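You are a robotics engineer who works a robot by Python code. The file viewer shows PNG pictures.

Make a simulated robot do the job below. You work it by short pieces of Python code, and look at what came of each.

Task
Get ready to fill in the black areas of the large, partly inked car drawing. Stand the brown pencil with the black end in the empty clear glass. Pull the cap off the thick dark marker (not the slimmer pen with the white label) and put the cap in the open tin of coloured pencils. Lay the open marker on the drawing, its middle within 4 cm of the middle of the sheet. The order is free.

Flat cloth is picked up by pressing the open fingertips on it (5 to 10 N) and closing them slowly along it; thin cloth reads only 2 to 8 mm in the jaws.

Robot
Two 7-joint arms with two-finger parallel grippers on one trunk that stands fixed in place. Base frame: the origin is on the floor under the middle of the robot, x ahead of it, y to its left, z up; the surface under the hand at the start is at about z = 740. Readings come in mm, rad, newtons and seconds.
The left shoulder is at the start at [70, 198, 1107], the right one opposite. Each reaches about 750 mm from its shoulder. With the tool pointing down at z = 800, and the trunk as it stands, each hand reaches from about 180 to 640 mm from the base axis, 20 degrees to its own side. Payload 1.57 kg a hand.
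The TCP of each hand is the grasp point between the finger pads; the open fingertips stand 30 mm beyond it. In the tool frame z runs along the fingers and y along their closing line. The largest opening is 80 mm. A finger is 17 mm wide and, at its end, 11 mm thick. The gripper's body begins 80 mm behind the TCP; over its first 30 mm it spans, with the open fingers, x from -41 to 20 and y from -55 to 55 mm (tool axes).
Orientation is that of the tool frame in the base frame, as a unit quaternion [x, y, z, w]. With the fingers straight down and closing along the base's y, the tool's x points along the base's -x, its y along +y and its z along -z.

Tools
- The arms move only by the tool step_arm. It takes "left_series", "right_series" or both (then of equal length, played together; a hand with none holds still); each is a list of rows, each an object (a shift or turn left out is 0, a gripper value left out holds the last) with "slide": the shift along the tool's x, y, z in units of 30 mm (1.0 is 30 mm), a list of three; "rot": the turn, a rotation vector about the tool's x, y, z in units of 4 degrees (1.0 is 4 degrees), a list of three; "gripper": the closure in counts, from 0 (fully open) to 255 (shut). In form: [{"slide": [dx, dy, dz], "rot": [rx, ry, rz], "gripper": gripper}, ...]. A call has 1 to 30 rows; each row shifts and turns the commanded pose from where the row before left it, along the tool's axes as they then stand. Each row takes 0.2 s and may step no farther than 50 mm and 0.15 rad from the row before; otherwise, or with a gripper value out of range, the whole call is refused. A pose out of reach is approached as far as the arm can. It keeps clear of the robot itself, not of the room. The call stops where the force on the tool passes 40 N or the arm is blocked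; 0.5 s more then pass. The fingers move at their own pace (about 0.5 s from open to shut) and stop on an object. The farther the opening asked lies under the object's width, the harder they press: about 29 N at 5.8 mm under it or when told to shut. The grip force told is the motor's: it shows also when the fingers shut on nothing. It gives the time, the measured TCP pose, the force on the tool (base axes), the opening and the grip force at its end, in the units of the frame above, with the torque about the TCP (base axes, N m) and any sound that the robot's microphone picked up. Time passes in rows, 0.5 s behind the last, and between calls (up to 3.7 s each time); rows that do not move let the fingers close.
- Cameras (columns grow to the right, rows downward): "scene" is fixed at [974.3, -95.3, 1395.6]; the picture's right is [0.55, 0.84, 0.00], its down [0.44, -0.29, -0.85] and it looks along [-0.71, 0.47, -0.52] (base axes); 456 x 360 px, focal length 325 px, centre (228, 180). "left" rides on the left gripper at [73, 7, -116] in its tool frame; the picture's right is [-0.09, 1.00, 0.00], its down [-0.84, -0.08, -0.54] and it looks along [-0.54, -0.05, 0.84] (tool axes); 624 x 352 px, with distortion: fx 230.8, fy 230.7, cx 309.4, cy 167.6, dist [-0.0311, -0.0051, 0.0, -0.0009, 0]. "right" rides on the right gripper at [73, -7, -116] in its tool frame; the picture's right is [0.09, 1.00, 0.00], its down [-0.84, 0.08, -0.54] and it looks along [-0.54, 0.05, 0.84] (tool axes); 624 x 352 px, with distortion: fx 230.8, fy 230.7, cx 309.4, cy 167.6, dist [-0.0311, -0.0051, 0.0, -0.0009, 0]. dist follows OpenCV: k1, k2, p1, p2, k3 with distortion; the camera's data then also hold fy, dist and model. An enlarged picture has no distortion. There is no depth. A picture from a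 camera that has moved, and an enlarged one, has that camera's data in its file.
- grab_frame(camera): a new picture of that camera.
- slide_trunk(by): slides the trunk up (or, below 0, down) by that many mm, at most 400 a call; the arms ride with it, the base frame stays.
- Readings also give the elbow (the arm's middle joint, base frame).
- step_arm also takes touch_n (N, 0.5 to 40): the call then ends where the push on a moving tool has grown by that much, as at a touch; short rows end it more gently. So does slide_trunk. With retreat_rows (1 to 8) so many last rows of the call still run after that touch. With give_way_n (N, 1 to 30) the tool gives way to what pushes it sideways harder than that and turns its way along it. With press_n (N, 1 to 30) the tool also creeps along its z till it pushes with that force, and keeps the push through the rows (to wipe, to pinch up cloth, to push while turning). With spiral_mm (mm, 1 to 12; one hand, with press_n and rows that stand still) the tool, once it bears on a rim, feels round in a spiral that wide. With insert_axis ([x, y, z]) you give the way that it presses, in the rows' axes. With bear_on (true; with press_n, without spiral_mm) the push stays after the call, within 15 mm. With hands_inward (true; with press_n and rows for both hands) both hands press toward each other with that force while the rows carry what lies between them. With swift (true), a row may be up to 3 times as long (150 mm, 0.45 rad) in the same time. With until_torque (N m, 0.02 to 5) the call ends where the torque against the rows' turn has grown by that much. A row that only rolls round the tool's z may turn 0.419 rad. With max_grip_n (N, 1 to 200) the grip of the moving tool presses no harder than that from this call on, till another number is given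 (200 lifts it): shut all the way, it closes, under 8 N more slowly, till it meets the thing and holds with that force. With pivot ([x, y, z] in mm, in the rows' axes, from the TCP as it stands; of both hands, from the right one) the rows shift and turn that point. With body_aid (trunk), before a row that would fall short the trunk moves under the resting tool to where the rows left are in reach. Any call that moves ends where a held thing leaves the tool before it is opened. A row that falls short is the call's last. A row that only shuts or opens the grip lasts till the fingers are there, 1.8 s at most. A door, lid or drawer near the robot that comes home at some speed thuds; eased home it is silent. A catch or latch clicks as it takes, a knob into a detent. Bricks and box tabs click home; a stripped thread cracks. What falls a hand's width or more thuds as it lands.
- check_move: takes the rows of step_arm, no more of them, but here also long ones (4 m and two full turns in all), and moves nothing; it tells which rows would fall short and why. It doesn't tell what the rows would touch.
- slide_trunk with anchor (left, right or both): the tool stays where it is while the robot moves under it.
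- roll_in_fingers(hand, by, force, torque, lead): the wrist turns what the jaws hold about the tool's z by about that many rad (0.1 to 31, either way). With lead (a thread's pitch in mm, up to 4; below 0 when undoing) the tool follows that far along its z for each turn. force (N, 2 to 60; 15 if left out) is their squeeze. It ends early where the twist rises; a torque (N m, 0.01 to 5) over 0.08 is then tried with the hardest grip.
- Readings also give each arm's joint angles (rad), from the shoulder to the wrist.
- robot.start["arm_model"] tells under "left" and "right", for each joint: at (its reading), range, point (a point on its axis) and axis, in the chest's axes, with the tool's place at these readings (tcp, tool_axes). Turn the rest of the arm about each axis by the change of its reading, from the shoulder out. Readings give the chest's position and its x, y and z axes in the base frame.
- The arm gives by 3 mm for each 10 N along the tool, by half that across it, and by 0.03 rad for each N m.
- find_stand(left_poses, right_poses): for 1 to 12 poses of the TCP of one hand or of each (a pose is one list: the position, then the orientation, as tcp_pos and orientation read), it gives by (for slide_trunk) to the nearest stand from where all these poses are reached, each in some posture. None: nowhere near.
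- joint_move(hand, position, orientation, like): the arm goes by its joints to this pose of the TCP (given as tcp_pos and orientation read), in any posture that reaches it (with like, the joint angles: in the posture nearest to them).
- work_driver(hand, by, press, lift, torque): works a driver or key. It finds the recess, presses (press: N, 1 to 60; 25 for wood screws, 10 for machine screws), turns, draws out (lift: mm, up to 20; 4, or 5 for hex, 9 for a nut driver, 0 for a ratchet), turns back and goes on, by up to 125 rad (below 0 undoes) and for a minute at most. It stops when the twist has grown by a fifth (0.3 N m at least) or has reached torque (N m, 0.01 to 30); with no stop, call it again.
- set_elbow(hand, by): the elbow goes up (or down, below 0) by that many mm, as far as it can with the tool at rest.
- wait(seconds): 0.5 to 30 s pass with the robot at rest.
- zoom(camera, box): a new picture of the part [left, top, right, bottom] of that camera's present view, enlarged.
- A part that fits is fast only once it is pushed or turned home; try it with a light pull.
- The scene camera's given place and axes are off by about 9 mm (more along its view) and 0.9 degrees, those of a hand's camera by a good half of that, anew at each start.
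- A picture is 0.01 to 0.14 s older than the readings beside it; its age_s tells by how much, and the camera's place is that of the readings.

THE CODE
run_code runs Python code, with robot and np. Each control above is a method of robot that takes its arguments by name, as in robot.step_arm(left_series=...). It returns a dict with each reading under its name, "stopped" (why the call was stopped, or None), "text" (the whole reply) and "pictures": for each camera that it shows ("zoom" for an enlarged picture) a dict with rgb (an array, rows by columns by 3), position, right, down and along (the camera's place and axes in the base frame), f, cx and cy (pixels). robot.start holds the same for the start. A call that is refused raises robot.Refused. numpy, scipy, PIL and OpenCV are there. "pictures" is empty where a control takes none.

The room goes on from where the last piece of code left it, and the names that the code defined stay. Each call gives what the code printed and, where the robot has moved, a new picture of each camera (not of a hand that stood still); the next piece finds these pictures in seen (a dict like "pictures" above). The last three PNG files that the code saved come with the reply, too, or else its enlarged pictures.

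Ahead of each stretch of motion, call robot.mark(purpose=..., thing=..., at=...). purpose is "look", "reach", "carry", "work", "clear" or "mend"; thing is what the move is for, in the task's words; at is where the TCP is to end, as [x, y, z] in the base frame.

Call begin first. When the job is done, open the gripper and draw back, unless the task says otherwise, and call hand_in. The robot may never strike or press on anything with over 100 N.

Request:
begin()

```text
The code runs in /workdir/runs/start0.
t: 0.0
left_tcp_pos: [258.3, 400.0, 1092.0]
left_orientation: [0.001, 1.0, 0.0, 0.0]
left_wrist_force: [-0.6, -0.5, -0.2]
left_torque: [0.01, 0.01, 0.0]
left_width: 80.0
left_grasp_force: 0.1
left_joint angles: [0.918, 2.203, -0.365, 2.189, 2.267, -1.827, 0.311]
left_elbow: [-21.3, 406.0, 1210.5]
right_tcp_pos: [330.0, 23.6, 1121.3]
right_orientation: [0.0, 1.0, -0.001, -0.002]
right_wrist_force: [-0.1, 0.7, -0.2]
right_torque: [-0.01, -0.03, -0.01]
right_width: 80.1
right_grasp_force: 0.1
right_joint angles: [2.218, 0.347, -1.379, 1.824, 2.279, -1.772, 1.613]
right_elbow: [264.3, -258.0, 1258.1]
trunk travel left (down, up): [-680.0, 260.0]
chest position: [1.8, 1.3, 1106.5]
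chest axes: [[1.0, 0.0004, -0.0014], [-0.0004, 1.0, -0.0012], [0.0014, 0.0012, 1.0]]
at 0 s; pictures: scene, right, left
```

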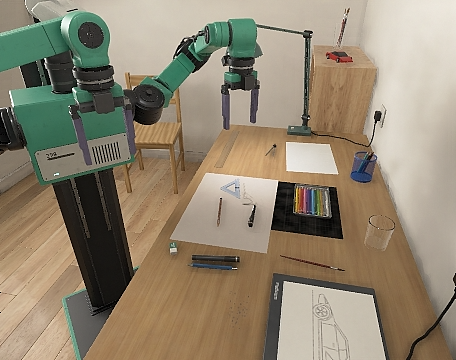

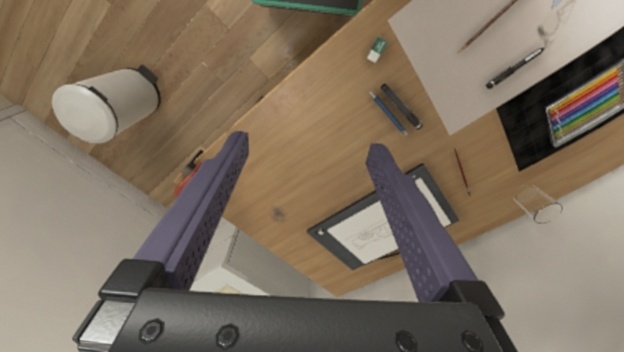

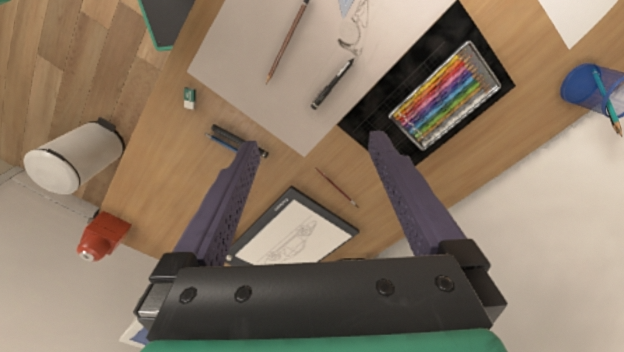

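```python
from PIL import Image
import json
print(robot.start.keys())
for k,v in robot.start['pictures'].items():
    print(k,{a:(b if a!='rgb' else b.shape) for a,b in v.items()})
print(robot.start['arm_model'])
def Z(cam,box,name):
    r=robot.zoom(camera=cam,box=box); p=r['pictures']['zoom']
    Image.fromarray(p['rgb']).save(name); print(name,p['rgb'].shape,{a:b for a,b in p.items() if a!='rgb'})
    return p
z1=Z('scene',[160,160,290,280],'a.png')
z2=Z('scene',[260,150,410,290],'b.png')
z3=Z('left',[170,0,410,180],'c.png')
```

```text
dict_keys(['stopped', 'text', 't', 'left_tcp_pos', 'left_orientation', 'left_wrist_force', 'left_torque', 'left_width', 'left_grasp_force', 'left_joint angles', 'left_elbow', 'right_tcp_pos', 'right_orientation', 'right_wrist_force', 'right_torque', 'right_width', 'right_grasp_force', 'right_joint angles', 'right_elbow', 'trunk travel left (down, up)', 'chest position', 'chest axes', 'pictures', 'arm_model'])
scene {'position': array([ 974.3,  -95.3, 1395.6]), 'right': array([0.5466, 0.8374, 0.    ]), 'down': array([ 0.4394, -0.2868, -0.8513]), 'along': array([-0.7129,  0.4653, -0.5247]), 'f': 324.8, 'cx': 228.0, 'cy': 180.0, 'age_s': 0.031, 'rgb': (360, 456, 3)}
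right {'position': array([ 257.8,   17.2, 1239.8]), 'right': array([-0.0928,  0.9957, -0.0028]), 'down': array([0.8369, 0.0794, 0.5415]), 'along': array([ 0.5394,  0.0479, -0.8407]), 'f': 230.8, 'cx': 309.4, 'cy': 167.6, 'fy': 230.7, 'dist': array([-0.0311, -0.0051,  0.    , -0.0009,  0.    ]), 'model': 'radial', 'age_s': 0.033, 'rgb': (352, 624, 3)}
left {'position': array([ 185.5,  406.2, 1206.4]), 'right': array([9.040e-02, 9.959e-01, 5.000e-04]), 'down': array([ 0.8373, -0.0763,  0.5413]), 'along': array([ 0.5391, -0.0485, -0.8408]), 'f': 230.8, 'cx': 309.4, 'cy': 167.6, 'fy': 230.7, 'dist': array([-0.0311, -0.0051,  0.    , -0.0009,  0.    ]), 'model': 'radial', 'age_s': 0.031, 'rgb': (352, 624, 3)}
{'left': {'at': [0.91822, 2.20226, -0.36512, 2.18882, 2.26683, -1.82823, 0.31119], 'range': [[-1.15192, 2.96706], [-0.40143, 2.56563], [-2.56563, 2.56563], [0.03491, 2.51327], [-2.86234, 2.86234], [-2.00713, 2.00713], [-3.00197, 3.00197]], 'point': [[68.4, 132.2, 0.6], [68.4, 197.0, 0.6], [33.3, 257.4, 27.5], [-26.8, 404.4, 106.1], [59.4, 399.0, 146.7], [255.4, 396.2, 196.3], [255.5, 396.3, 141.3]], 'axis': [[0.0, -1.0, -0.0012], [0.6061, -0.001, 0.7954], [0.4695, -0.8067, -0.3588], [0.3832, 0.5523, -0.7403], [-0.9203, 0.2962, -0.2554], [-0.3058, -0.9521, -0.0024], [-0.0016, -0.002, 1.0]], 'slides': [False, False, False, False, False, False, False], 'tcp': [255.8, 396.7, -13.7], 'tool_axes': [[-1.0, -0.0004, -0.0016], [-0.0004, 1.0, 0.002], [0.0016, 0.002, -1.0]]}, 'right': {'at': [2.21779, 0.34767, -1.37864, 1.82457, 2.27888, -1.77203, 1.61303], 'range': [[-1.15192, 2.96706], [-0.40143, 2.56563], [-2.56563, 2.56563], [0.03491, 2.51327], [-2.86234, 2.86234], [-2.00713, 2.00713], [-3.00197, 3.00197]], 'point': [[68.4, -134.9, 0.2], [68.4, -199.7, 0.2], [124.6, -225.3, 42.7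], [259.9, -259.4, 151.8], [277.3, -172.9, 187.9], [326.6, 19.3, 227.1], [326.7, 19.4, 172.1]], 'axis': [[0.0, -1.0, -0.0012], [0.6039, 0.001, -0.7971], [0.7494, -0.3414, 0.5673], [-0.6446, -0.1805, 0.7429], [-0.0417, 0.9786, 0.2015], [0.9991, 0.0422, 0.0017], [0.0016, 0.0017, -1.0]], 'slides': [False, False, False, False, False, False, False], 'tcp': [326.9, 19.7, 17.1], 'tool_axes': [[-1.0, -0.0001, -0.0016], [-0.0001, 1.0, 0.0017], [0.0016, 0.0017, -1.0]]}}
a.png (360, 456, 3) {'position': array([ 974.3,  -95.3, 1395.6]), 'right': array([0.5466, 0.8374, 0.    ]), 'down': array([ 0.4394, -0.2868, -0.8513]), 'along': array([-0.7129,  0.4653, -0.5247]), 'f': 974.3, 'cx': 237.0, 'cy': 60.0, 'age_s': 0.031}
b.png (360, 456, 3) {'position': array([ 974.3,  -95.3, 1395.6]), 'right': array([0.5466, 0.8374, 0.    ]), 'down': array([ 0.4394, -0.2868, -0.8513]), 'along': array([-0.7129,  0.4653, -0.5247]), 'f': 835.1, 'cx': -47.1, 'cy': 77.1, 'age_s': 0.031}
c.png (350, 624, 3) {'position': array([ 185.5,  406.2, 1206.4]), 'right': array([9.040e-02, 9.959e-01, 5.000e-04]), 'down': array([ 0.8373, -0.0763,  0.5413]), 'along': array([ 0.5391, -0.0485, -0.8408]), 'f': 434.6, 'cx': 349.9, 'cy': 326.5, 'age_s': 0.031}
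at 0 s; pictures: a.png, b.png, c.png
```

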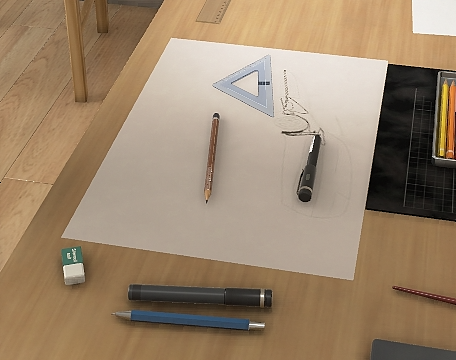

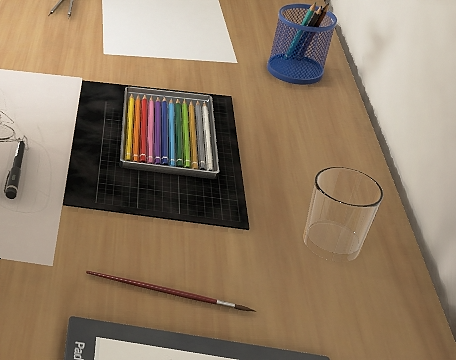

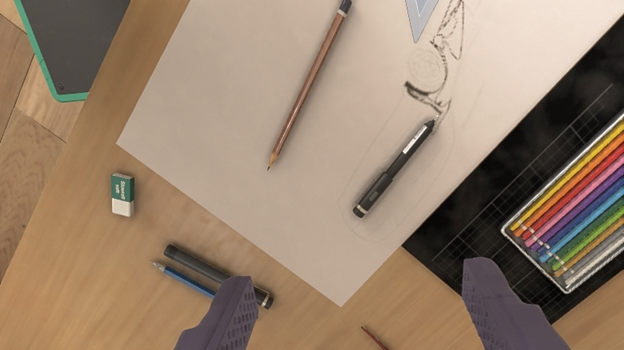

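```python
z4=Z('scene',[178,232,254,292],'a.png')
z5=Z('right',[345,70,449,140],'b.png')
z6=Z('scene',[198,172,274,232],'c.png')
```

```text
a.png (360, 456, 3) {'position': array([ 974.3,  -95.3, 1395.6]), 'right': array([0.5466, 0.8374, 0.    ]), 'down': array([ 0.4394, -0.2868, -0.8513]), 'along': array([-0.7129,  0.4653, -0.5247]), 'f': 1948.6, 'cx': 300.0, 'cy': -312.0, 'age_s': 0.031}
b.png (350, 624, 3) {'position': array([ 257.8,   17.2, 1239.8]), 'right': array([-0.0928,  0.9957, -0.0028]), 'down': array([0.8369, 0.0794, 0.5415]), 'along': array([ 0.5394,  0.0479, -0.8407]), 'f': 1122.9, 'cx': -122.1, 'cy': 484.9, 'age_s': 0.033}
c.png (360, 456, 3) {'position': array([ 974.3,  -95.3, 1395.6]), 'right': array([0.5466, 0.8374, 0.    ]), 'down': array([ 0.4394, -0.2868, -0.8513]), 'along': array([-0.7129,  0.4653, -0.5247]), 'f': 1948.6, 'cx': 180.0, 'cy': 48.0, 'age_s': 0.031}
at 0 s; pictures: a.png, b.png, c.png
```

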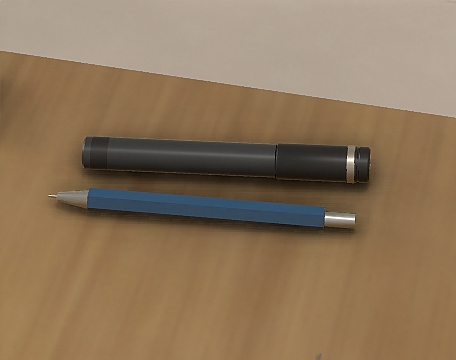

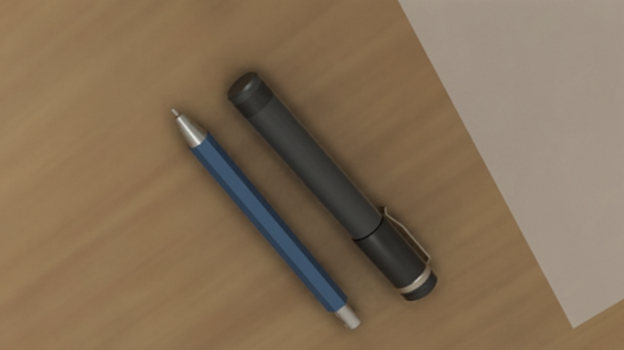

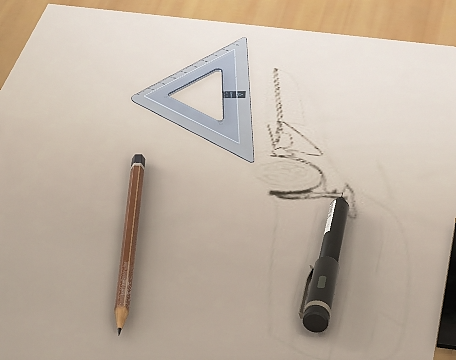

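```python
import cv2
from scipy.spatial.transform import Rotation as R
np.set_printoptions(precision=3,suppress=True)
def ray(p,u,v):
    if 'dist' in p and p['dist'] is not None:
        K=np.array([[p['f'],0,p['cx']],[0,p.get('fy',p['f']),p['cy']],[0,0,1]])
        x,y=cv2.undistortPoints(np.array([[[u,v]]],float),K,np.array(p['dist'],float))[0,0]
    else:
        x=(u-p['cx'])/p['f']; y=(v-p['cy'])/p['f']
    d=np.array(p['along'])+x*np.array(p['right'])+y*np.array(p['down'])
    return np.array(p['position'],float),d/np.linalg.norm(d)
def onz(p,u,v,z):
    o,d=ray(p,u,v); return o+d*(z-o[2])/d[2]
def tri(*obs):
    A=np.zeros((3,3));b=np.zeros(3);rs=[]
    for p,u,v in obs:
        o,d=ray(p,u,v);M=np.eye(3)-np.outer(d,d);A+=M;b+=M@o;rs.append((o,M))
    x=np.linalg.solve(A,b)
    return x,[round(float(np.linalg.norm(M@(x-o))),1) for o,M in rs]
def proj(p,X):
    d=np.array(X,float)-p['position']; x=d@p['right']/(d@p['along']); y=d@p['down']/(d@p['along'])
    if 'dist' in p:
        k1,k2,p1,p2,k3=p['dist'];r2=x*x+y*y;c=1+k1*r2+k2*r2*r2
        x,y=x*c+2*p1*x*y+p2*(r2+2*x*x),y*c+p1*(r2+2*y*y)+2*p2*x*y
    return np.array([p['cx']+p['f']*x,p['cy']+p['f']*y])
S0=robot.start['pictures']['scene'];L0=robot.start['pictures']['left'];R0=robot.start['pictures']['right']
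print('sheet near corner',tri((z1,353,279),(z3,341,306),(z5,574,328)))
print('sheet corner 2',tri((z1,61,237),(z3,116,143),(R0,389,20)))
print('blue tip',tri((z4,48,195),(z3,152,263),(z5,173,109)))
print('pencil tip',tri((z6,118,336),(z3,268,170),(R0,458,52)))
print('pencil end',tri((z6,139,156),(L0,307,-1)))
print('marker tail',tri((z4,83,152),(z3,167,250),(z5,241,84)))
print('marker cap end',tri((z4,370,165),(z3,271,302),(z5,423,291)))
for n,uv in dict(a=(353,279),b=(61,237),c=(171,38),d=(388,60)).items(): print(n,onz(z1,*uv,740))
print(onz(z3,341,306,740),onz(z3,116,143,740),onz(z5,574,328,740),onz(R0,389,20,740))
z7=Z('right',[490,165,594,240],'a.png')
z8=Z('scene',[345,202,421,262],'b.png')
z9=Z('left',[360,25,530,165],'c.png')
```

```text
sheet near corner (array([460.158, 373.334, 730.274]), [3.7, 3.2, 5.7])
sheet corner 2 (array([245.57 , 163.174, 725.564]), [4.9, 4.8, 5.6])
blue tip (array([377.048, 155.965, 732.599]), [1.9, 2.6, 3.2])
pencil tip (array([284.849, 314.213, 728.682]), [5.2, 4.7, 7.8])
pencil end (array([153.954, 407.679, 726.687]), [2.6, 2.6])
marker tail (array([362.792, 181.073, 734.985]), [2.8, 3.2, 3.5])
marker cap end (array([444.274, 288.804, 737.359]), [3.4, 4.6, 5.6])
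a [471.599 362.977 740.   ]
b [268.075 157.469 740.   ]
c [-11.218 443.016 740.   ]
d [189.396 648.242 740.   ]
[453.468 371.048 740.   ] [245.201 165.385 740.   ] [456.465 373.257 740.   ] [241.387 162.235 740.   ]
a.png (350, 624, 3) {'position': array([ 257.8,   17.2, 1239.8]), 'right': array([-0.093,  0.996, -0.003]), 'down': array([0.837, 0.079, 0.541]), 'along': array([ 0.539,  0.048, -0.841]), 'f': 989.6, 'cx': -749.9, 'cy': 11.9, 'age_s': 0.033}
b.png (360, 456, 3) {'position': array([ 974.3,  -95.3, 1395.6]), 'right': array([0.547, 0.837, 0.   ]), 'down': array([ 0.439, -0.287, -0.851]), 'along': array([-0.713,  0.465, -0.525]), 'f': 1948.6, 'cx': -702.0, 'cy': -132.0, 'age_s': 0.031}
c.png (350, 624, 3) {'position': array([ 185.5,  406.2, 1206.4]), 'right': array([0.09 , 0.996, 0.001]), 'down': array([ 0.837, -0.076,  0.541]), 'along': array([ 0.539, -0.049, -0.841]), 'f': 542.9, 'cx': -23.7, 'cy': 356.4, 'age_s': 0.031}
at 0 s; pictures: a.png, b.png, c.png
```

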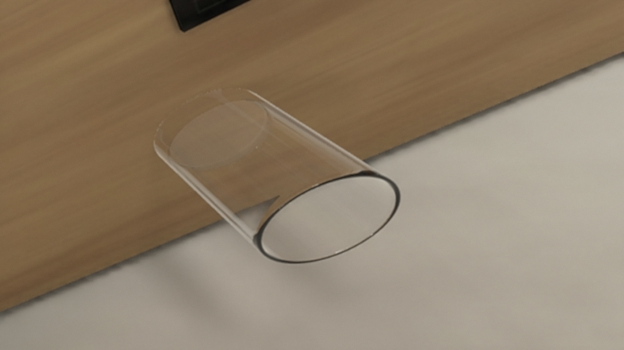

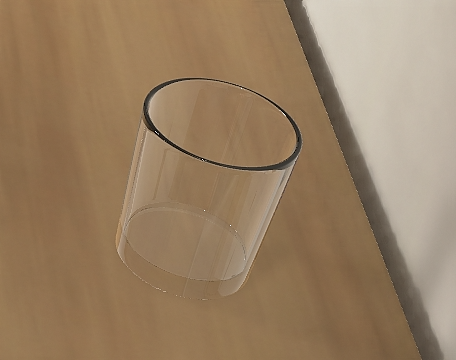

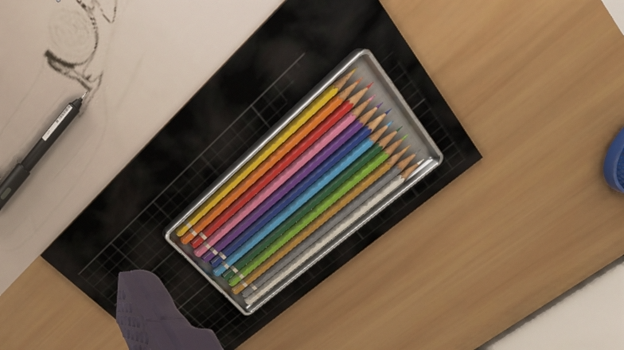

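```python
z10=Z('scene',[202,78,278,138],'a.png')
z11=Z('scene',[68,110,144,170],'b.png')
z12=Z('scene',[275,170,351,230],'c.png')
for h in ('left','right'):
    p=np.array(robot.start[h+'_tcp_pos']);Rm=R.from_quat(robot.start[h+'_orientation']).as_matrix()
    for s in (-1,1):
        X=p+Rm@np.array([0,s*45,30]); print(h,s,X,proj(z10 if h=='left' else z11,X), proj(robot.start['pictures'][h],p+Rm@np.array([8.5,s*40,30])),proj(robot.start['pictures'][h],p+Rm@np.array([8.5,s*51,30])))
```

```text
a.png (360, 456, 3) {'position': array([ 974.3,  -95.3, 1395.6]), 'right': array([0.547, 0.837, 0.   ]), 'down': array([ 0.439, -0.287, -0.851]), 'along': array([-0.713,  0.465, -0.525]), 'f': 1948.6, 'cx': 156.0, 'cy': 612.0, 'age_s': 0.031}
b.png (360, 456, 3) {'position': array([ 974.3,  -95.3, 1395.6]), 'right': array([0.547, 0.837, 0.   ]), 'down': array([ 0.439, -0.287, -0.851]), 'along': array([-0.713,  0.465, -0.525]), 'f': 1948.6, 'cx': 960.0, 'cy': 420.0, 'age_s': 0.031}
c.png (360, 456, 3) {'position': array([ 974.3,  -95.3, 1395.6]), 'right': array([0.547, 0.837, 0.   ]), 'down': array([ 0.439, -0.287, -0.851]), 'along': array([-0.713,  0.465, -0.525]), 'f': 1948.6, 'cx': -282.0, 'cy': 60.0, 'age_s': 0.031}
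left -1 [ 258.21  355.   1062.  ] [124.795 264.103] [250.799 137.233] [235.173 138.556]
left 1 [ 258.39  445.   1062.  ] [283.154 226.081] [368.081 127.641] [384.522 126.343]
right -1 [ 329.88  -21.46 1091.39] [ 93.915 284.717] [252.354 124.007] [236.168 122.648]
right 1 [ 329.88   68.54 1091.21] [357.39  220.978] [367.34  134.031] [382.603 135.41 ]
at 0 s; pictures: a.png, b.png, c.png
```

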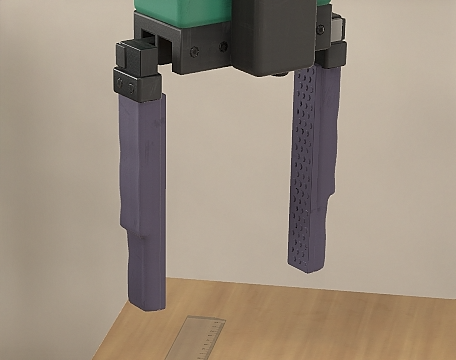

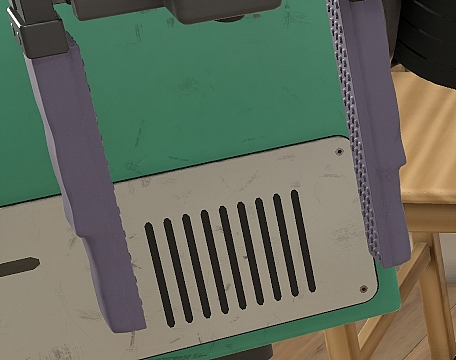

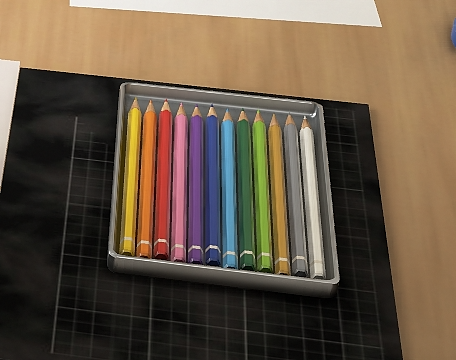

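```python
z13=Z('left',[220,100,400,200],'a.png')
z14=Z('right',[220,100,400,200],'b.png')
z15=Z('left',[220,0,380,90],'c.png')
for h,z in (('left',z13),('right',z14)):
    p=np.array(robot.start[h+'_tcp_pos']);Rm=R.from_quat(robot.start[h+'_orientation']).as_matrix()
    for s in (-1,1):
        print(h,s,[proj(z,p+Rm@np.array(v)) for v in ([8.5,s*40,30],[-8.5,s*40,30],[5,s*51,30])])
```

```text
a.png (350, 624, 3) {'position': array([ 185.5,  406.2, 1206.4]), 'right': array([0.09 , 0.996, 0.001]), 'down': array([ 0.837, -0.076,  0.541]), 'along': array([ 0.539, -0.049, -0.841]), 'f': 793.5, 'cx': 309.3, 'cy': 236.1, 'age_s': 0.031}
b.png (350, 624, 3) {'position': array([ 257.8,   17.2, 1239.8]), 'right': array([-0.093,  0.996, -0.003]), 'down': array([0.837, 0.079, 0.541]), 'along': array([ 0.539,  0.048, -0.841]), 'f': 793.5, 'cx': 309.3, 'cy': 236.1, 'age_s': 0.033}
c.png (350, 624, 3) {'position': array([ 185.5,  406.2, 1206.4]), 'right': array([0.09 , 0.996, 0.001]), 'down': array([ 0.837, -0.076,  0.541]), 'along': array([ 0.539, -0.049, -0.841]), 'f': 860.6, 'cx': 347.6, 'cy': 640.5, 'age_s': 0.031}
left -1 [array([107.455, 131.475]), array([125.627, 204.671]), array([ 57.9  , 151.572])]
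left 1 [array([511.817,  98.24 ]), array([507.761, 174.995]), array([567.406, 110.192])]
right -1 [array([112.728,  85.832]), array([116.101, 161.716]), array([58.047, 97.409])]
right 1 [array([509.185, 120.327]), array([491.04 , 192.581]), array([557.674, 140.376])]
at 0 s; pictures: a.png, b.png, c.png
```

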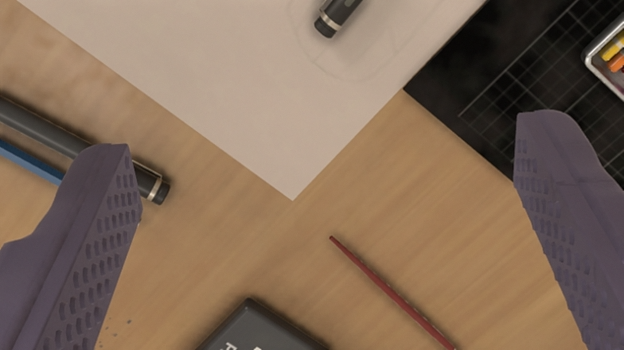

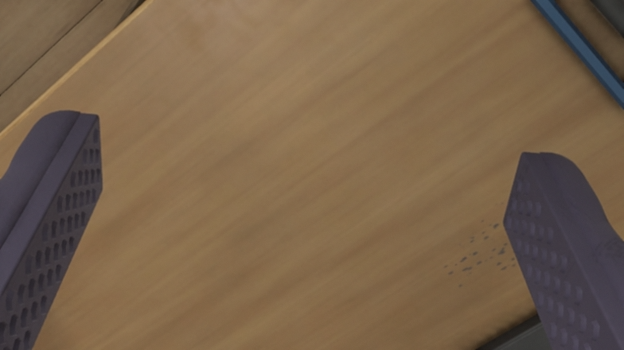

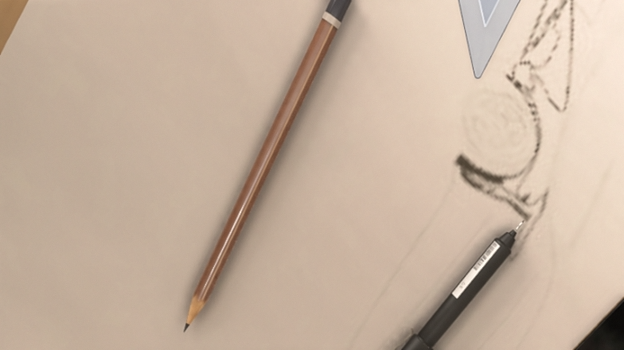

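```python
from scipy.optimize import least_squares
def corr(p,c):
    B=np.array([p['right'],p['down'],p['along']]).T
    q=dict(p); q['position']=np.array(p['position'])+B@c[:3]
    B2=B@R.from_rotvec(c[3:]).as_matrix()
    q['right'],q['down'],q['along']=B2.T
    return q
def toolpt(st,h,v): return np.array(st[h+'_tcp_pos'])+R.from_quat(st[h+'_orientation']).apply(v)
st0=robot.start
known=[('left',z13,'left',(1,-1),(128,144)),('left',z13,'left',(-1,-1),(142,215)),('left',z13,'left',(1,1),(518,113)),('left',z13,'left',(-1,1),(514,184)),
('right',z14,'right',(1,-1),(99,115)),('right',z14,'right',(-1,-1),(102,188)),('right',z14,'right',(1,1),(522,152)),('right',z14,'right',(-1,1),(503,221)),
('scene',z10,'left',(-1,-1),(166,308)),('scene',z10,'left',(-1,1),(305,272)),('scene',z10,'left',(1,1),(288,262)),('scene',z11,'right',(-1,-1),(146,327)),('scene',z11,'right',(-1,1),(384,267))]
pts={ # name:(height over table or None, obs)
'sheetA':(0.3,[('scene',z1,353,279),('left',z13,293,200),('right',z5,574,328)]),
'sheetB':(0.3,[('scene',z1,61,237),('left',z3,116,143),('right',R0,389,20)]),
'matA':(1.5,[('scene',z2,248,229),('right',z7,183,31)]),
'matB':(2,[('scene',z12,368,104),('left',z9,482,157)]),
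'bluetip':(4.5,[('scene',z4,48,195),('left',z3,152,263),('right',z5,173,109)]),
'ptip':(4,[('scene',z6,118,336),('left',z15,184,332),('right',R0,458,52)]),
'pring':(5,[('scene',z6,138,166),('left',z15,331,19)]),
'tri':(1.5,[('scene',z6,253,162),('left',z15,478,78)]),
'brushend':(2.5,[('scene',z2,86,272),('left',z13,331,237),('right',R0,455,149)]),
'paper':(0.3,[('scene',z12,382,26),('left',L0,569,48)]),
'mtail':(8.5,[('scene',z4,83,152),('left',z3,167,250),('right',z5,241,84)]),
'mcap':(8.5,[('scene',z4,369,165),('left',z13,164,193),('right',z5,421,288)]),
'glassrim':(None,[('scene',z8,222,124),('right',z7,327,217)]),
}
names=list(pts); cams=['scene','left','right']
def unpack(x):
    C={c:x[6*i:6*i+6] for i,c in enumerate(cams)}
    return C,x[18],x[19],{n:x[20+3*i:23+3*i] for i,n in enumerate(names)}
def res(x):
    C,zt,hw,P=unpack(x); r=[]
    for c in cams:
        s=1 if c=='scene' else 0.55
        r+=list(C[c][:3]/(np.array([6,6,12])*s))+list(C[c][3:]/(0.011*s))
    r+=[(zt-740)/5,(hw-8.2)/0.5]
    for c,p,h,(sx,sy),uv in known:
        X=toolpt(st0,h,[sx*hw,sy*40,30]); r+=list((proj(corr(p,C[c]),X)-uv)/(4 if c=='scene' else 3))
    for n in names:
        hgt,obs=pts[n]
        if hgt is not None: r.append((P[n][2]-zt-hgt)/1.0)
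        for c,p,u,v in obs: r+=list((proj(corr(p,C[c]),P[n])-(u,v))/(1.0 if p['f']<500 else 2.0))
    return np.array(r)
x0=np.r_[np.zeros(18),740,8.2,np.concatenate([tri(*[o[1:] for o in pts[n][1]])[0] for n in names])]
sol=least_squares(res,x0,x_scale='jac'); C,zt,hw,P=unpack(sol.x)
print(sol.cost,len(sol.fun),C,zt,hw)
for n in names: print(n,P[n])
cs=lambda p:corr(p,C['scene']); cl=lambda p:corr(p,C['left']); cr=lambda p:corr(p,C['right'])
sc=[onz(cs(z1),*uv,zt) for uv in [(353,279),(61,237),(171,38),(388,60)]]
print(sc,np.mean(sc,0),[np.linalg.norm(sc[i]-sc[i-1]) for i in range(4)])
print('pencil end',onz(cs(z6),139,156,zt+5))
print('triangle',[onz(cs(z6),*uv,zt+1) for uv in [(131,98),(246,37),(253,162)]])
print('slim pen',onz(cs(z6),315,322,zt+6),onz(cs(z6),345,188,zt+5))
for a,b in [((120,82),(365,46)),((322,101),(445,160)),((108,255),(163,235)),((340,285),(246,317))]: print('tin',tri((cs(z12),*a),(cl(z9),*b)))
print('glass',[onz(cs(z8),*uv,P['glassrim'][2]) for uv in [(142,110),(302,140)]])
```

```text
17.982523354569512 124 {'scene': array([-5.465, -2.479, -2.872,  0.014, -0.005,  0.001]), 'left': array([-1.728, -0.987, -6.34 ,  0.004, -0.005, -0.003]), 'right': array([-0.723, -6.548,  9.818,  0.001,  0.005, -0.001])} 740.2697721885683 8.107973708509215
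sheetA [449.578 366.747 740.69 ]
sheetB [239.336 158.802 740.549]
matA [528.716 597.678 741.82 ]
matB [319.666 808.384 742.794]
bluetip [367.622 152.334 745.03 ]
ptip [278.495 306.992 743.854]
pring [153.205 397.552 745.518]
tri [180.961 461.816 741.478]
brushend [480.226 390.365 742.925]
paper [253.745 897.279 740.548]
mtail [353.924 176.861 748.33 ]
mcap [433.701 282.719 748.614]
glassrim [596.515 660.633 821.302]
[array([448.574, 368.167, 740.27 ]), array([239.701, 158.588, 740.27 ]), array([-55.467, 454.151, 740.27 ]), array([152.963, 664.362, 740.27 ])] [196.443 411.317 740.27 ] [np.float64(418.47002166686616), np.float64(295.89039590561106), np.float64(417.7098434943747), np.float64(296.0258946479042)]
pencil end [143.369 404.091 745.27 ]
triangle [array([ 79.922, 437.54 , 741.27 ]), array([ 57.228, 541.431, 741.27 ]), array([181.253, 461.011, 741.27 ])]
slim pen [328.906 398.34  746.27 ] [237.709 487.152 745.27 ]
tin (array([228.23 , 681.091, 756.331]), [0.3, 0.3])
tin (array([315.749, 766.997, 758.253]), [0.1, 0.1])
tin (array([359.732, 549.185, 755.846]), [0.2, 0.2])
tin (array([448.39 , 634.884, 755.955]), [0.3, 0.3])
glass [array([568.725, 638.86 , 821.302]), array([624.017, 681.975, 821.302])]
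at 0 s; pictures: none, as the robot has not moved
```

```python
AM=st0['arm_model']; CH0=np.array(st0['chest position']); CA=np.array(st0['chest axes']).T
def fk(h,q,dz=0,full=False):
    m=AM[h]; Rm=np.eye(3); t=np.zeros(3); ps=[]
    for i in range(7):
        a=np.array(m['axis'][i]);a=a/np.linalg.norm(a); p=np.array(m['point'][i])
        ps.append(CA@(Rm@p+t)+CH0+[0,0,dz])
        Ri=R.from_rotvec(a*(q[i]-m['at'][i])).as_matrix()
        t=Rm@(p-Ri@p)+t; Rm=Rm@Ri
    pos=CA@(Rm@np.array(m['tcp'])+t)+CH0+[0,0,dz]; O=CA@Rm@np.array(m['tool_axes']).T
    return (pos,O,np.array(ps)) if full else (pos,O)
def ik(h,pos,O,q0,dz=0,w=0.5,mar=0.05):
    rg=np.array(AM[h]['range']); q0=np.clip(q0,rg[:,0]+mar+1e-3,rg[:,1]-mar-1e-3)
    def f(q):
        p,o=fk(h,q,dz); return np.r_[p-pos,200*R.from_matrix(o@O.T).as_rotvec(),w*(q-q0)]
    s=least_squares(f,q0,bounds=(rg[:,0]+mar,rg[:,1]-mar),max_nfev=60)
    return s.x,np.linalg.norm(s.fun[:6])
def hv(az): return np.array([np.cos(np.radians(az)),np.sin(np.radians(az)),0])
UP=np.array([0,0,1.])
def ori(az,tilt,top):
    # fingers lean toward az by tilt from straight down; top: camera on the leading/upper side
    t=np.radians(tilt); z=hv(az)*np.sin(t)-UP*np.cos(t); x=hv(az)*np.cos(t)+UP*np.sin(t)
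    if not top: x=-x
    return np.array([x,np.cross(z,x),z]).T
qR0=np.array(st0['right_joint angles']);qL0=np.array(st0['left_joint angles'])
SC=np.array([196.4,411.3,740.3])
for top in (False,True):
  for tilt in (35,45,55):
    for az in (85,100,115):
        O=ori(az,tilt,top); tip=SC+UP*8-40*hv(az); pos=tip-28*O[:,2]
        fs=robot.find_stand(right_poses=[list(pos)+list(R.from_matrix(O).as_quat())])
        q0=qR0.copy()
        if top:q0[6]=-2.4
        q,e=ik('right',pos,O,q0,dz=-50)
        print(top,tilt,az,q,round(e,1),fs['text'][:120])
print([tri((cs(S0),u,v),(dict(position=np.array([0,y,0.]),right=np.array([1.,0,0]),down=np.array([0,1.,0]),along=UP,f=1,cx=0,cy=0),0.1,0)) for u,v,y in [(41,182,-130),(135,160,130)]])
for u,v,y in [(41,182,-130),(135,160,130)]:
    o,d=ray(cs(S0),u,v); print([ (o+d*(x-o[0])/d[0]) for x in (120,150,180)])
```

```text
False 35 85 [ 0.773 -0.351 -1.74   1.593  0.52  -1.088  0.521] 25.0 by: None
False 35 100 [ 0.93  -0.351 -1.705  1.541  0.838 -0.981  0.201] 22.1 by: None
False 35 115 [ 1.022 -0.351 -1.661  1.464  1.133 -0.927 -0.191] 30.7 by: None
False 45 85 [ 0.701 -0.351 -1.765  1.552  0.382 -0.991  0.545] 0.3 by: None
False 45 100 [ 1.077 -0.351 -1.838  1.522  0.881 -0.713  0.329] 0.0 by: -200.0
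False 45 115 [ 0.986 -0.351 -1.646  1.396  1.227 -0.82  -0.323] 10.3 by: None
False 55 85 [ 1.121 -0.334 -2.099  1.578  0.143 -0.614  1.268] 0.0 by: -300.0
False 55 100 [ 1.126 -0.273 -1.986  1.547  0.637 -0.396  0.595] 0.0 by: -100.0
False 55 115 [ 1.179 -0.348 -1.814  1.359  1.629 -0.486 -0.489] 0.0 by: -200.0
True 35 85 [ 0.773 -0.351 -1.74   1.593  0.52  -1.089 -2.62 ] 25.0 by: None
True 35 100 [ 0.929 -0.351 -1.705  1.541  0.838 -0.981 -2.941] 22.0 by: None
True 35 115 [ 1.307 -0.351 -1.885  1.578  1.118 -0.668 -2.952] 42.3 by: None
True 45 85 [ 0.698 -0.351 -1.763  1.551  0.38  -0.993 -2.6  ] 0.2 by: None
True 45 100 [ 1.079 -0.351 -1.84   1.522  0.881 -0.711 -2.811] 0.0 by: -100.0
True 45 115 [ 1.366 -0.351 -1.981  1.548  1.168 -0.415 -2.952] 28.5 by: -200.0
True 55 85 [ 0.833 -0.258 -1.926  1.587  0.18  -0.715 -2.274] 0.0 by: -100.0
True 55 100 [ 0.978 -0.241 -1.869  1.558  0.694 -0.514 -2.775] 0.0 by: -100.0
True 55 115 [ 1.398 -0.351 -2.096  1.509  1.197 -0.125 -2.952] 19.7 by: -200.0
[(array([  96.021, -123.654,  961.505]), [6.3, 6.3]), (array([ 96.106, 132.04 , 955.245]), [2.1, 2.1])]
[array([ 120.   , -116.845,  973.558]), array([ 150.   , -116.27 ,  988.541]), array([ 180.   , -115.694, 1003.524])]
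[array([120.   , 127.834, 967.012]), array([150.   , 119.796, 982.226]), array([180.   , 111.759, 997.44 ])]
at 0 s; pictures: scene
```

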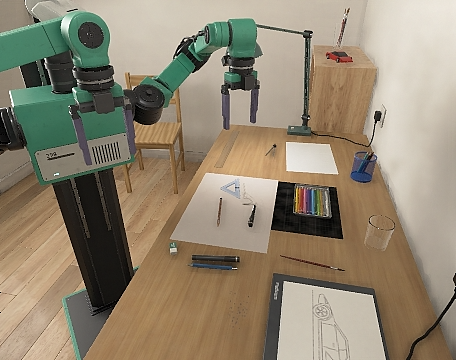

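```python
za=Z('scene',[200,40,280,110],'a.png')
zb=Z('scene',[55,55,145,135],'b.png')
zc=Z('scene',[320,90,456,260],'c.png')
def pose(pos,O): return [float(a) for a in pos]+[float(a) for a in R.from_matrix(O).as_quat()]
for top in (False,):
  for tilt in (40,45,48):
    for az in (92,100,108):
      for off in ((0,0),(5,-12)):
        O=ori(az,tilt,top); tip=SC+UP*8-40*hv(az)+[off[0],off[1],0]; pos=tip-28*O[:,2]
        fs=robot.find_stand(right_poses=[pose(pos,O)])
        q,e=ik('right',pos,O,np.array([1.6,-0.3,-1.6,1.5,0.8,-0.7,0.3]),dz=-180)
        print(top,tilt,az,off,q,round(e,1),fs['text'][:120],fk('right',q,-180,True)[2][3])
```

```text
a.png (360, 456, 3) {'position': array([ 974.3,  -95.3, 1395.6]), 'right': array([0.547, 0.837, 0.   ]), 'down': array([ 0.439, -0.287, -0.851]), 'along': array([-0.713,  0.465, -0.525]), 'f': 1670.2, 'cx': 166.3, 'cy': 720.0, 'age_s': 0.031}
b.png (360, 456, 3) {'position': array([ 974.3,  -95.3, 1395.6]), 'right': array([0.547, 0.837, 0.   ]), 'down': array([ 0.439, -0.287, -0.851]), 'along': array([-0.713,  0.465, -0.525]), 'f': 1461.5, 'cx': 804.0, 'cy': 562.5, 'age_s': 0.031}
c.png (360, 456, 3) {'position': array([ 974.3,  -95.3, 1395.6]), 'right': array([0.547, 0.837, 0.   ]), 'down': array([ 0.439, -0.287, -0.851]), 'along': array([-0.713,  0.465, -0.525]), 'f': 687.7, 'cx': -26.8, 'cy': 190.6, 'age_s': 0.031}
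False 40 92 (0, 0) [ 1.564 -0.351 -1.656  1.777  1.105 -0.859  0.7  ] 16.7 by: None [295.364 -86.286 922.98 ]
False 40 92 (5, -12) [ 1.593 -0.351 -1.65   1.779  1.141 -0.88   0.697] 6.5 by: -200.0 [295.372 -86.273 929.586]
False 40 100 (0, 0) [ 1.57  -0.351 -1.628  1.709  1.276 -0.822  0.435] 13.4 by: None [295.363 -86.233 925.03 ]
False 40 100 (5, -12) [ 1.595 -0.351 -1.62   1.705  1.317 -0.845  0.419] 3.3 by: -200.0 [295.329 -86.222 930.745]
False 40 108 (0, 0) [ 1.563 -0.351 -1.595  1.635  1.453 -0.814  0.151] 14.8 by: None [295.34  -86.198 924.429]
False 40 108 (5, -12) [ 1.583 -0.351 -1.586  1.623  1.497 -0.842  0.124] 4.9 by: -200.0 [295.337 -86.193 929.14 ]
False 45 92 (0, 0) [ 1.492 -0.351 -1.675  1.78   0.983 -0.847  0.735] 5.4 by: -200.0 [294.485 -86.332 906.279]
False 45 92 (5, -12) [ 1.436 -0.328 -1.645  1.805  0.97  -0.916  0.695] 0.0 by: -100.0 [295.612 -91.578 894.192]
False 45 100 (0, 0) [ 1.515 -0.351 -1.641  1.706  1.196 -0.788  0.453] 1.5 by: -200.0 [294.909 -86.256 912.196]
False 45 100 (5, -12) [ 1.458 -0.308 -1.614  1.75   1.167 -0.843  0.427] 0.0 by: -100.0 [298.463 -96.164 899.806]
False 45 108 (0, 0) [ 1.516 -0.351 -1.601  1.622  1.423 -0.773  0.131] 3.1 by: -200.0 [294.967 -86.202 913.57 ]
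False 45 108 (5, -12) [ 1.413 -0.319 -1.545  1.653  1.355 -0.875  0.102] 0.0 by: -200.0 [296.175 -93.608 891.594]
False 48 92 (0, 0) [ 1.387 -0.346 -1.666  1.783  0.884 -0.88   0.718] 0.0 by: -100.0 [291.661 -87.44  882.893]
False 48 92 (5, -12) [ 1.389 -0.295 -1.664  1.836  0.881 -0.883  0.718] 0.0 by: -100.0 [297.084 -99.247 882.324]
False 48 100 (0, 0) [ 1.429 -0.324 -1.638  1.731  1.104 -0.785  0.453] 0.0 by: -100.0 [295.793 -92.398 892.793]
False 48 100 (5, -12) [ 1.434 -0.272 -1.639  1.783  1.103 -0.784  0.455] 0.0 by: -100.0 [ 301.094 -104.353  893.203]
False 48 108 (0, 0) [ 1.393 -0.334 -1.566  1.634  1.327 -0.809  0.107] 0.0 by: -200.0 [293.673 -90.069 886.678]
False 48 108 (5, -12) [ 1.399 -0.282 -1.567  1.687  1.331 -0.807  0.109] 0.0 by: -200.0 [ 299.178 -102.055  887.143]
at 0 s; pictures: scene, a.png, b.png, c.png
```

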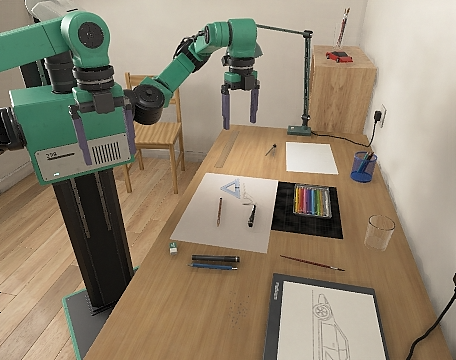

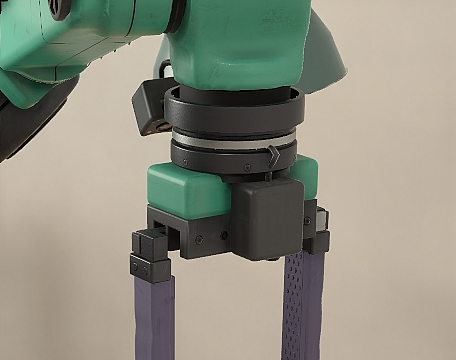

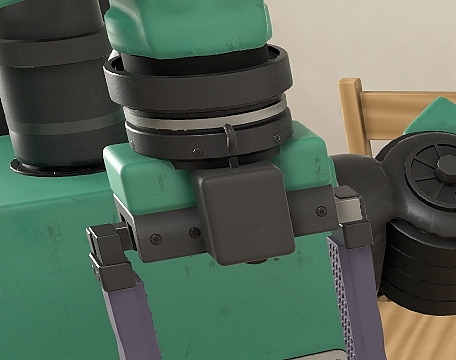

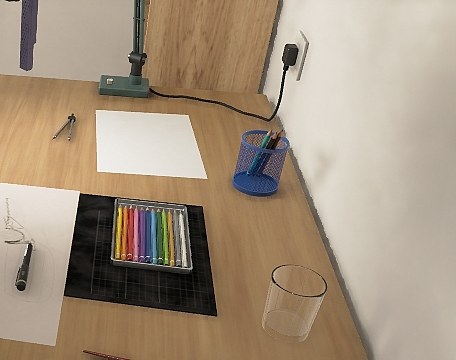

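```python
from scipy.spatial.transform import Slerp
from scipy.interpolate import CubicSpline, PchipInterpolator
ST=dict(st0)
def upd(r):
    for k,v in r.items():
        if k!='pictures': ST[k]=v
    return r
def cur(h): return np.array(ST[h+'_tcp_pos'],float),R.from_quat(ST[h+'_orientation']).as_matrix()
def gw(w): return int(round(255*(1-w/80)))
def torows(p0,O0,poses,grip=None):
    rows=[]
    for i,(p,O) in enumerate(poses):
        row=dict(slide=[float(a) for a in O0.T@(p-p0)/30],rot=[float(a) for a in np.degrees(R.from_matrix(O0.T@O).as_rotvec())/4])
        if grip is not None and i==0: row['gripper']=grip
        rows.append(row);p0,O0=p,O
    return rows
def dense(p0,O0,wps,step,ang):
    ps=np.array([p0]+[w[0] for w in wps],float); Rs=R.from_matrix(np.array([O0]+[w[1] for w in wps]))
    d=np.array([max(np.linalg.norm(ps[i+1]-ps[i])/step,(Rs[i].inv()*Rs[i+1]).magnitude()/ang,1e-3) for i in range(len(wps))])
    s=np.r_[0,np.cumsum(d)]; return s[-1],PchipInterpolator(s/s[-1],ps),Slerp(s/s[-1],Rs)
def ease(n):
    v=np.minimum(1,np.minimum(np.arange(n)+1,n-np.arange(n))/2.5); return np.clip(np.cumsum(v)/v.sum(),0,1)
def plan(h,wps,n=None,step=38,ang=0.125,start=None):
    p0,O0=start or cur(h); L,fp,fr=dense(p0,O0,wps,step,ang)
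    n=n or int(np.ceil(L+1.6)); return [(fp(u),fr(u).as_matrix()) for u in ease(n)]
def sim(h,poses,q=None,dz=None,every=4):
    q=np.array(ST[h+'_joint angles']) if q is None else q
    dz=ST['chest position'][2]-CH0[2] if dz is None else dz
    for i,(p,O) in enumerate(poses):
        q,e=ik(h,p,O,q,dz)
        if i%every==0 or i==len(poses)-1 or e>1: print(i,p.round(),q.round(2),round(e,1),fk(h,q,dz,True)[2][3].round())
    return q
def show(r,hs=('left','right')):
    print('stopped:',r['stopped'],'t',r['t'],'chest z',r['chest position'][2])
    for h in hs: print(h,r[h+'_tcp_pos'],r[h+'_orientation'],'F',r[h+'_wrist_force'],'T',r[h+'_torque'],'w',r[h+'_width'],r[h+'_grasp_force'],'q',r[h+'_joint angles'],'el',r[h+'_elbow'])
    ex={k:v for k,v in r.items() if k not in st0}
    if ex: print(ex)
print('desk back edge',[onz(cs(z8),*uv,zt) for uv in [(285,0),(357,180),(428,358)]])
G=P['glassrim'].copy()
o,d=ray(cs(z8),186,240); print('glass floor',[o+d*(z-o[2])/d[2] for z in (745,750,755)])
pd=hv(144.1); PT=np.array([278.5,307.0,744.3]); pg=PT+pd*52
Op=ori(144.1,0,True); pgrip=np.array([pg[0],pg[1],771.3])
def glass_pose(phi,lean,taz,sgrip=114.5,off=3,zb=752,tipin=27):
    up=hv(phi)*np.sin(np.radians(lean))+UP*np.cos(np.radians(lean))
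    bot=np.array([G[0],G[1],zb])-off*hv(phi)
    z=hv(taz)-UP*(hv(taz)@up)/up[2]; z/=np.linalg.norm(z); x=-up
    O=np.array([x,np.cross(z,x),z]).T
    return bot+up*sgrip-tipin*z,O,up
a=plan('left',[(pgrip+UP*55,Op),(pgrip,Op)]); q=sim('left',a)
for phi in (-20,102):
    pG,OG,up=glass_pose(phi,24,41); print(phi,pG,OG[:,2],np.degrees(R.from_matrix(Op.T@OG).magnitude()))
    wp=[(pgrip+UP*50+[8,6,0],Op),(pG+UP*150,OG)]
    b=plan('left',wp,start=(pgrip,Op)); q2=sim('left',b,q)
    print(robot.check_move(left_series=torows(*cur('left'),[(pgrip+UP*55,Op),(pgrip,Op)]+b))['text'])
```

```text
desk back edge [array([491.459, 902.745, 740.27 ]), array([610.389, 785.538, 740.27 ]), array([702.498, 694.638, 740.27 ])]
glass floor [array([593.534, 665.834, 745.   ]), array([596.429, 659.977, 750.   ]), array([599.323, 654.12 , 755.   ])]
0 [ 256.  394. 1079.] [ 0.95  2.21 -0.42  2.24  2.26 -1.79  0.28] 0.0 [ -29.  405. 1210.]
3 [245. 361. 985.] [ 0.64  2.52 -0.52  2.46  2.34 -1.26 -0.06] 13.5 [ -26.  356. 1277.]
4 [242. 352. 951.] [ 0.48  2.52 -0.54  2.46  2.34 -1.13 -0.16] 25.7 [   1.  356. 1290.]
5 [239. 345. 917.] [ 0.3   2.52 -0.55  2.46  2.33 -0.97 -0.25] 33.7 [  35.  356. 1299.]
6 [237. 341. 882.] [ 0.11  2.52 -0.55  2.46  2.31 -0.79 -0.33] 37.4 [  72.  356. 1302.]
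7 [237. 338. 848.] [-0.08  2.52 -0.54  2.46  2.26 -0.6  -0.39] 36.9 [ 110.  356. 1298.]
8 [236. 337. 813.] [-0.28  2.52 -0.52  2.46  2.15 -0.41 -0.34] 32.9 [ 146.  356. 1287.]
9 [236. 337. 785.] [-0.44  2.52 -0.52  2.46  1.89 -0.26 -0.11] 28.6 [ 175.  356. 1272.]
10 [236. 337. 771.] [-0.48  2.52 -0.81  2.46  0.22 -0.09  1.31] 0.9 [ 175.  361. 1267.]
-20 [617.541 628.416 862.298] [ 0.738  0.641 -0.211] 93.23614962389175
0 [238. 339. 787.] [-0.39  2.52 -0.89  2.46  0.1  -0.05  1.38] 9.5 [ 159.  362. 1275.]
4 [277. 368. 881.] [ 0.33  2.52 -0.99  2.35 -1.16  0.46  2.69] 0.0 [  23.  364. 1290.]
7 [335. 412. 937.] [ 0.48  2.52 -0.96  2.27 -1.3   0.4   2.95] 1.8 [  -3.  363. 1282.]
8 [360. 431. 953.] [ 0.42  2.52 -0.94  2.19 -1.24  0.31  2.95] 7.0 [   7.  363. 1286.]
9 [387. 452. 967.] [ 0.32  2.52 -0.9   2.11 -1.16  0.18  2.95] 11.4 [  27.  362. 1292.]
10 [417. 475. 980.] [ 0.18  2.52 -0.86  2.01 -1.04  0.04  2.95] 14.2 [  54.  362. 1297.]
12 [ 485.  527. 1000.] [-0.1   2.43 -0.74  1.94 -0.16 -0.37  2.26] 0.0 [ 108.  375. 1281.]
16 [ 618.  628. 1012.] [-0.96  2.3  -0.13  1.05 -0.04 -0.4   2.47] 0.0 [ 219.  388. 1178.]
left hand would fall short: row 1, 2, 3, 4, 5, 6, 7, 8, 9, 10, 11, 12 (row 1: joint 2, 4 at its end (1 is at the shoulder); short by 158.0 mm and 0.367 rad; another posture of the arm reaches the last pose; with body_aid the robot looks for a place from which the rows are in reach)
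102 [567.538 685.937 862.298] [ 0.738  0.641 -0.211] 118.42698447860624
0 [238. 339. 787.] [-0.39  2.52 -0.89  2.46  0.1  -0.05  1.38] 9.8 [ 159.  362. 1276.]
4 [271. 367. 875.] [ 0.32  2.52 -1.09  2.34 -0.92  0.42  2.46] 0.0 [  23.  365. 1289.]
8 [326. 422. 938.] [ 0.64  2.51 -1.22  2.25 -0.92  0.35  2.65] 0.0 [ -34.  367. 1261.]
12 [403. 504. 984.] [ 0.51  2.37 -1.14  2.02 -0.77  0.02  2.87] 0.0 [   2.  391. 1253.]
16 [ 503.  614. 1009.] [ 0.01  2.06 -0.74  1.56 -0.42 -0.3   2.92] 0.0 [  89.  427. 1209.]
19 [ 568.  686. 1012.] [-0.95  1.93  0.21  0.98 -0.3  -0.3   2.95] 0.0 [ 162.  430. 1140.]
left hand would fall short: row 1, 2, 3, 4, 5, 6, 7, 8, 9, 10, 11, 12, 13 (row 1: joint 2, 4 at its end (1 is at the shoulder); short by 158.0 mm and 0.367 rad; another posture of the arm reaches the last pose; with body_aid the robot looks for a place from which the rows are in reach)
at 0 s; pictures: scene
```

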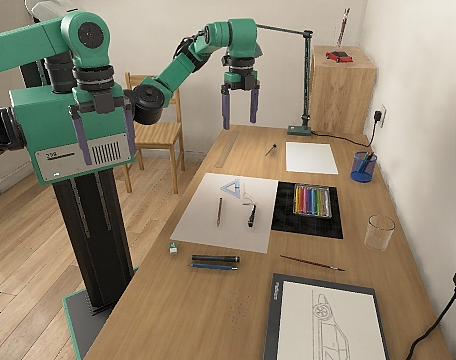

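```python
import time
def rod(a,t):
    K=np.array([[0,-a[2],a[1]],[a[2],0,-a[0]],[-a[1],a[0],0]]); return np.eye(3)+np.sin(t)*K+(1-np.cos(t))*K@K
AX={h:[np.array(a)/np.linalg.norm(a) for a in AM[h]['axis']] for h in AM}; PX={h:np.array(AM[h]['point']) for h in AM}; RG={h:np.array(AM[h]['range']) for h in AM}
def fkj(h,q,dz=0):
    m=AM[h]; Rm=CA.copy(); t=CH0+[0,0,dz]; ps=[];ax=[]
    for i in range(7):
        p=PX[h][i]; ps.append(Rm@p+t); ax.append(Rm@AX[h][i])
        Ri=rod(AX[h][i],q[i]-m['at'][i]); t=Rm@(p-Ri@p)+t; Rm=Rm@Ri
    pos=Rm@np.array(m['tcp'])+t; O=Rm@np.array(m['tool_axes']).T
    ps=np.array(ps);ax=np.array(ax)
    return pos,O,ps,np.vstack([np.cross(ax,pos-ps).T,200*ax.T])
def marg(h,q): return np.minimum(q-RG[h][:,0],RG[h][:,1]-q)
def ik2(h,pos,O,q,dz=0,it=60,null=0.0):
    q=np.array(q,float)
    for k in range(it):
        p,o,ps,J=fkj(h,q,dz); e=np.r_[pos-p,200*cv2.Rodrigues(O@o.T)[0].ravel()]
        if np.linalg.norm(e)<0.05 and (null==0 or k>it-15): break
        Jp=J.T@np.linalg.inv(J@J.T+25*np.eye(6)); dq=Jp@e
        if null and k<it-15:
            g=np.exp(-(q-RG[h][:,0])/0.25)-np.exp(-(RG[h][:,1]-q)/0.25); dq+=null*(np.eye(7)-Jp@J)@g
        dq*=min(1,0.4/np.abs(dq).max()); q=np.clip(q+dq,RG[h][:,0]+.03,RG[h][:,1]-.03)
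    return q,np.linalg.norm(e)
rng=np.random.default_rng(0)
def sols(h,pos,O,dz,n=60):
    out=[]
    for i in range(n):
        q,e=ik2(h,pos,O,rng.uniform(RG[h][:,0],RG[h][:,1]),dz)
        if e<0.5 and all(np.abs(q-o).max()>0.45 for o in out): out.append(q)
    return sorted(out,key=lambda q:-marg(h,q).min())
t=time.time()
for dz in (100,0,-100):
    print('pencil dz',dz)
    for q in sols('left',pgrip,Op,dz): print(q.round(2),marg('left',q).min().round(2),fkj('left',q,dz)[2][3].round())
pG,OG,up=glass_pose(-25,24,41)
for dz in (-120,):
    print('glass dz',dz)
    for q in sols('left',pG,OG,dz): print(q.round(2),marg('left',q).min().round(2),fkj('left',q,dz)[2][3].round())
print(time.time()-t)
```

```text
pencil dz 100
[-0.51  0.02  0.3   2.17  0.16 -1.69 -0.86] 0.32 [-28. 211. 976.]
[-0.84  0.88  0.36  1.96 -2.24  1.25  2.61] 0.31 [ -25.  398. 1087.]
[ 1.11  1.66 -2.17  2.28  0.74 -0.81  0.32] 0.24 [  63.  449. 1193.]
[ 0.97  1.62 -1.83  1.93 -1.92  0.77  2.97] 0.03 [  78.  449. 1193.]
[ 1.69 -0.08  2.54  1.92 -1.29 -0.64 -2.55] 0.03 [ 321.  194. 1215.]
[ 1.71  1.67 -2.54  1.93 -1.95  0.82  2.94] 0.03 [  65.  449. 1183.]
[-0.49  0.    0.69  2.07 -2.83  1.68  1.92] 0.03 [-28. 217. 976.]
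[ 2.57  1.36  2.54  2.27  0.69 -0.63  0.54] 0.03 [ 109.  446. 1225.]
pencil dz 0
[ 1.67  2.01 -2.12  2.2  -1.89  1.23  2.77] 0.23 [ -13.  434. 1084.]
[ 2.63  0.63  2.38  2.3  -0.54  0.06  2.11] 0.19 [ 180.  360. 1264.]
[ 1.12  1.92 -1.69  2.19 -1.78  1.04  2.83] 0.17 [  14.  442. 1130.]
[-0.66  0.46  0.71  2.26 -2.38  1.85  2.34] 0.16 [-46. 325. 923.]
[ 2.66  0.62  2.34  2.46  0.22 -0.09  1.32] 0.05 [ 177.  359. 1268.]
[-0.47  2.52 -0.8   2.48  0.31 -0.11  1.23] 0.03 [ 174.  361. 1268.]
[ 1.89 -0.37  2.32  2.19 -1.45 -0.89 -2.37] 0.03 [ 304.  127. 1163.]
[ 2.38  2.54 -2.44  2.24 -2.26  1.74  2.45] 0.03 [-50. 355. 951.]
pencil dz -100
[ 0.85  2.18 -1.18  2.33 -1.43  1.15  2.71] 0.19 [ -14.  418. 1095.]
[ 2.4   2.35 -2.18  2.34 -1.95  1.98  2.6 ] 0.03 [-26. 392. 878.]
[-0.74  0.79  0.96  2.34 -1.95  1.98  2.6 ] 0.03 [-26. 392. 878.]
[ 2.43 -0.37  2.4   2.35 -2.   -0.79 -2.08] 0.03 [ 243.  125. 1175.]
[ 0.19  2.54 -0.9   2.37 -0.97  0.65  2.44] 0.03 [  50.  358. 1200.]
glass dz -120
[ 0.76  1.05 -0.78  0.99 -0.26 -0.52  1.2 ] 0.95 [182. 405. 897.]
[ 0.63  0.81 -0.27  0.97 -0.33 -0.5   0.79] 0.94 [197. 374. 858.]
[ 0.68  0.53  0.15  0.96 -0.4  -0.46  0.33] 0.92 [226. 329. 839.]
[ 1.45  1.19 -1.94  1.01 -0.17 -0.53  1.74] 0.63 [184. 421. 963.]
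[ 1.19  0.09  1.12  0.95 -0.42 -0.37 -0.94] 0.49 [303. 245. 906.]
[ 1.5   0.08  1.59  0.98 -0.32 -0.36 -1.62] 0.48 [316. 247. 968.]
[-1.07  2.31 -0.12  1.03 -0.1  -0.49  2.58] 0.08 [ 228.  386. 1043.]
[-1.08  2.3   0.33  0.96 -2.78  0.49 -1.36] 0.07 [ 235.  379. 1045.]
[ 1.97  1.02 -2.44  0.98 -2.83  0.51 -1.66] 0.03 [ 213.  402. 1024.]
[ 1.82  1.12 -2.54  1.02 -0.14 -0.52  2.02] 0.03 [195. 417. 995.]
1.8066160678863525
at 0 s; pictures: none, as the robot has not moved
```

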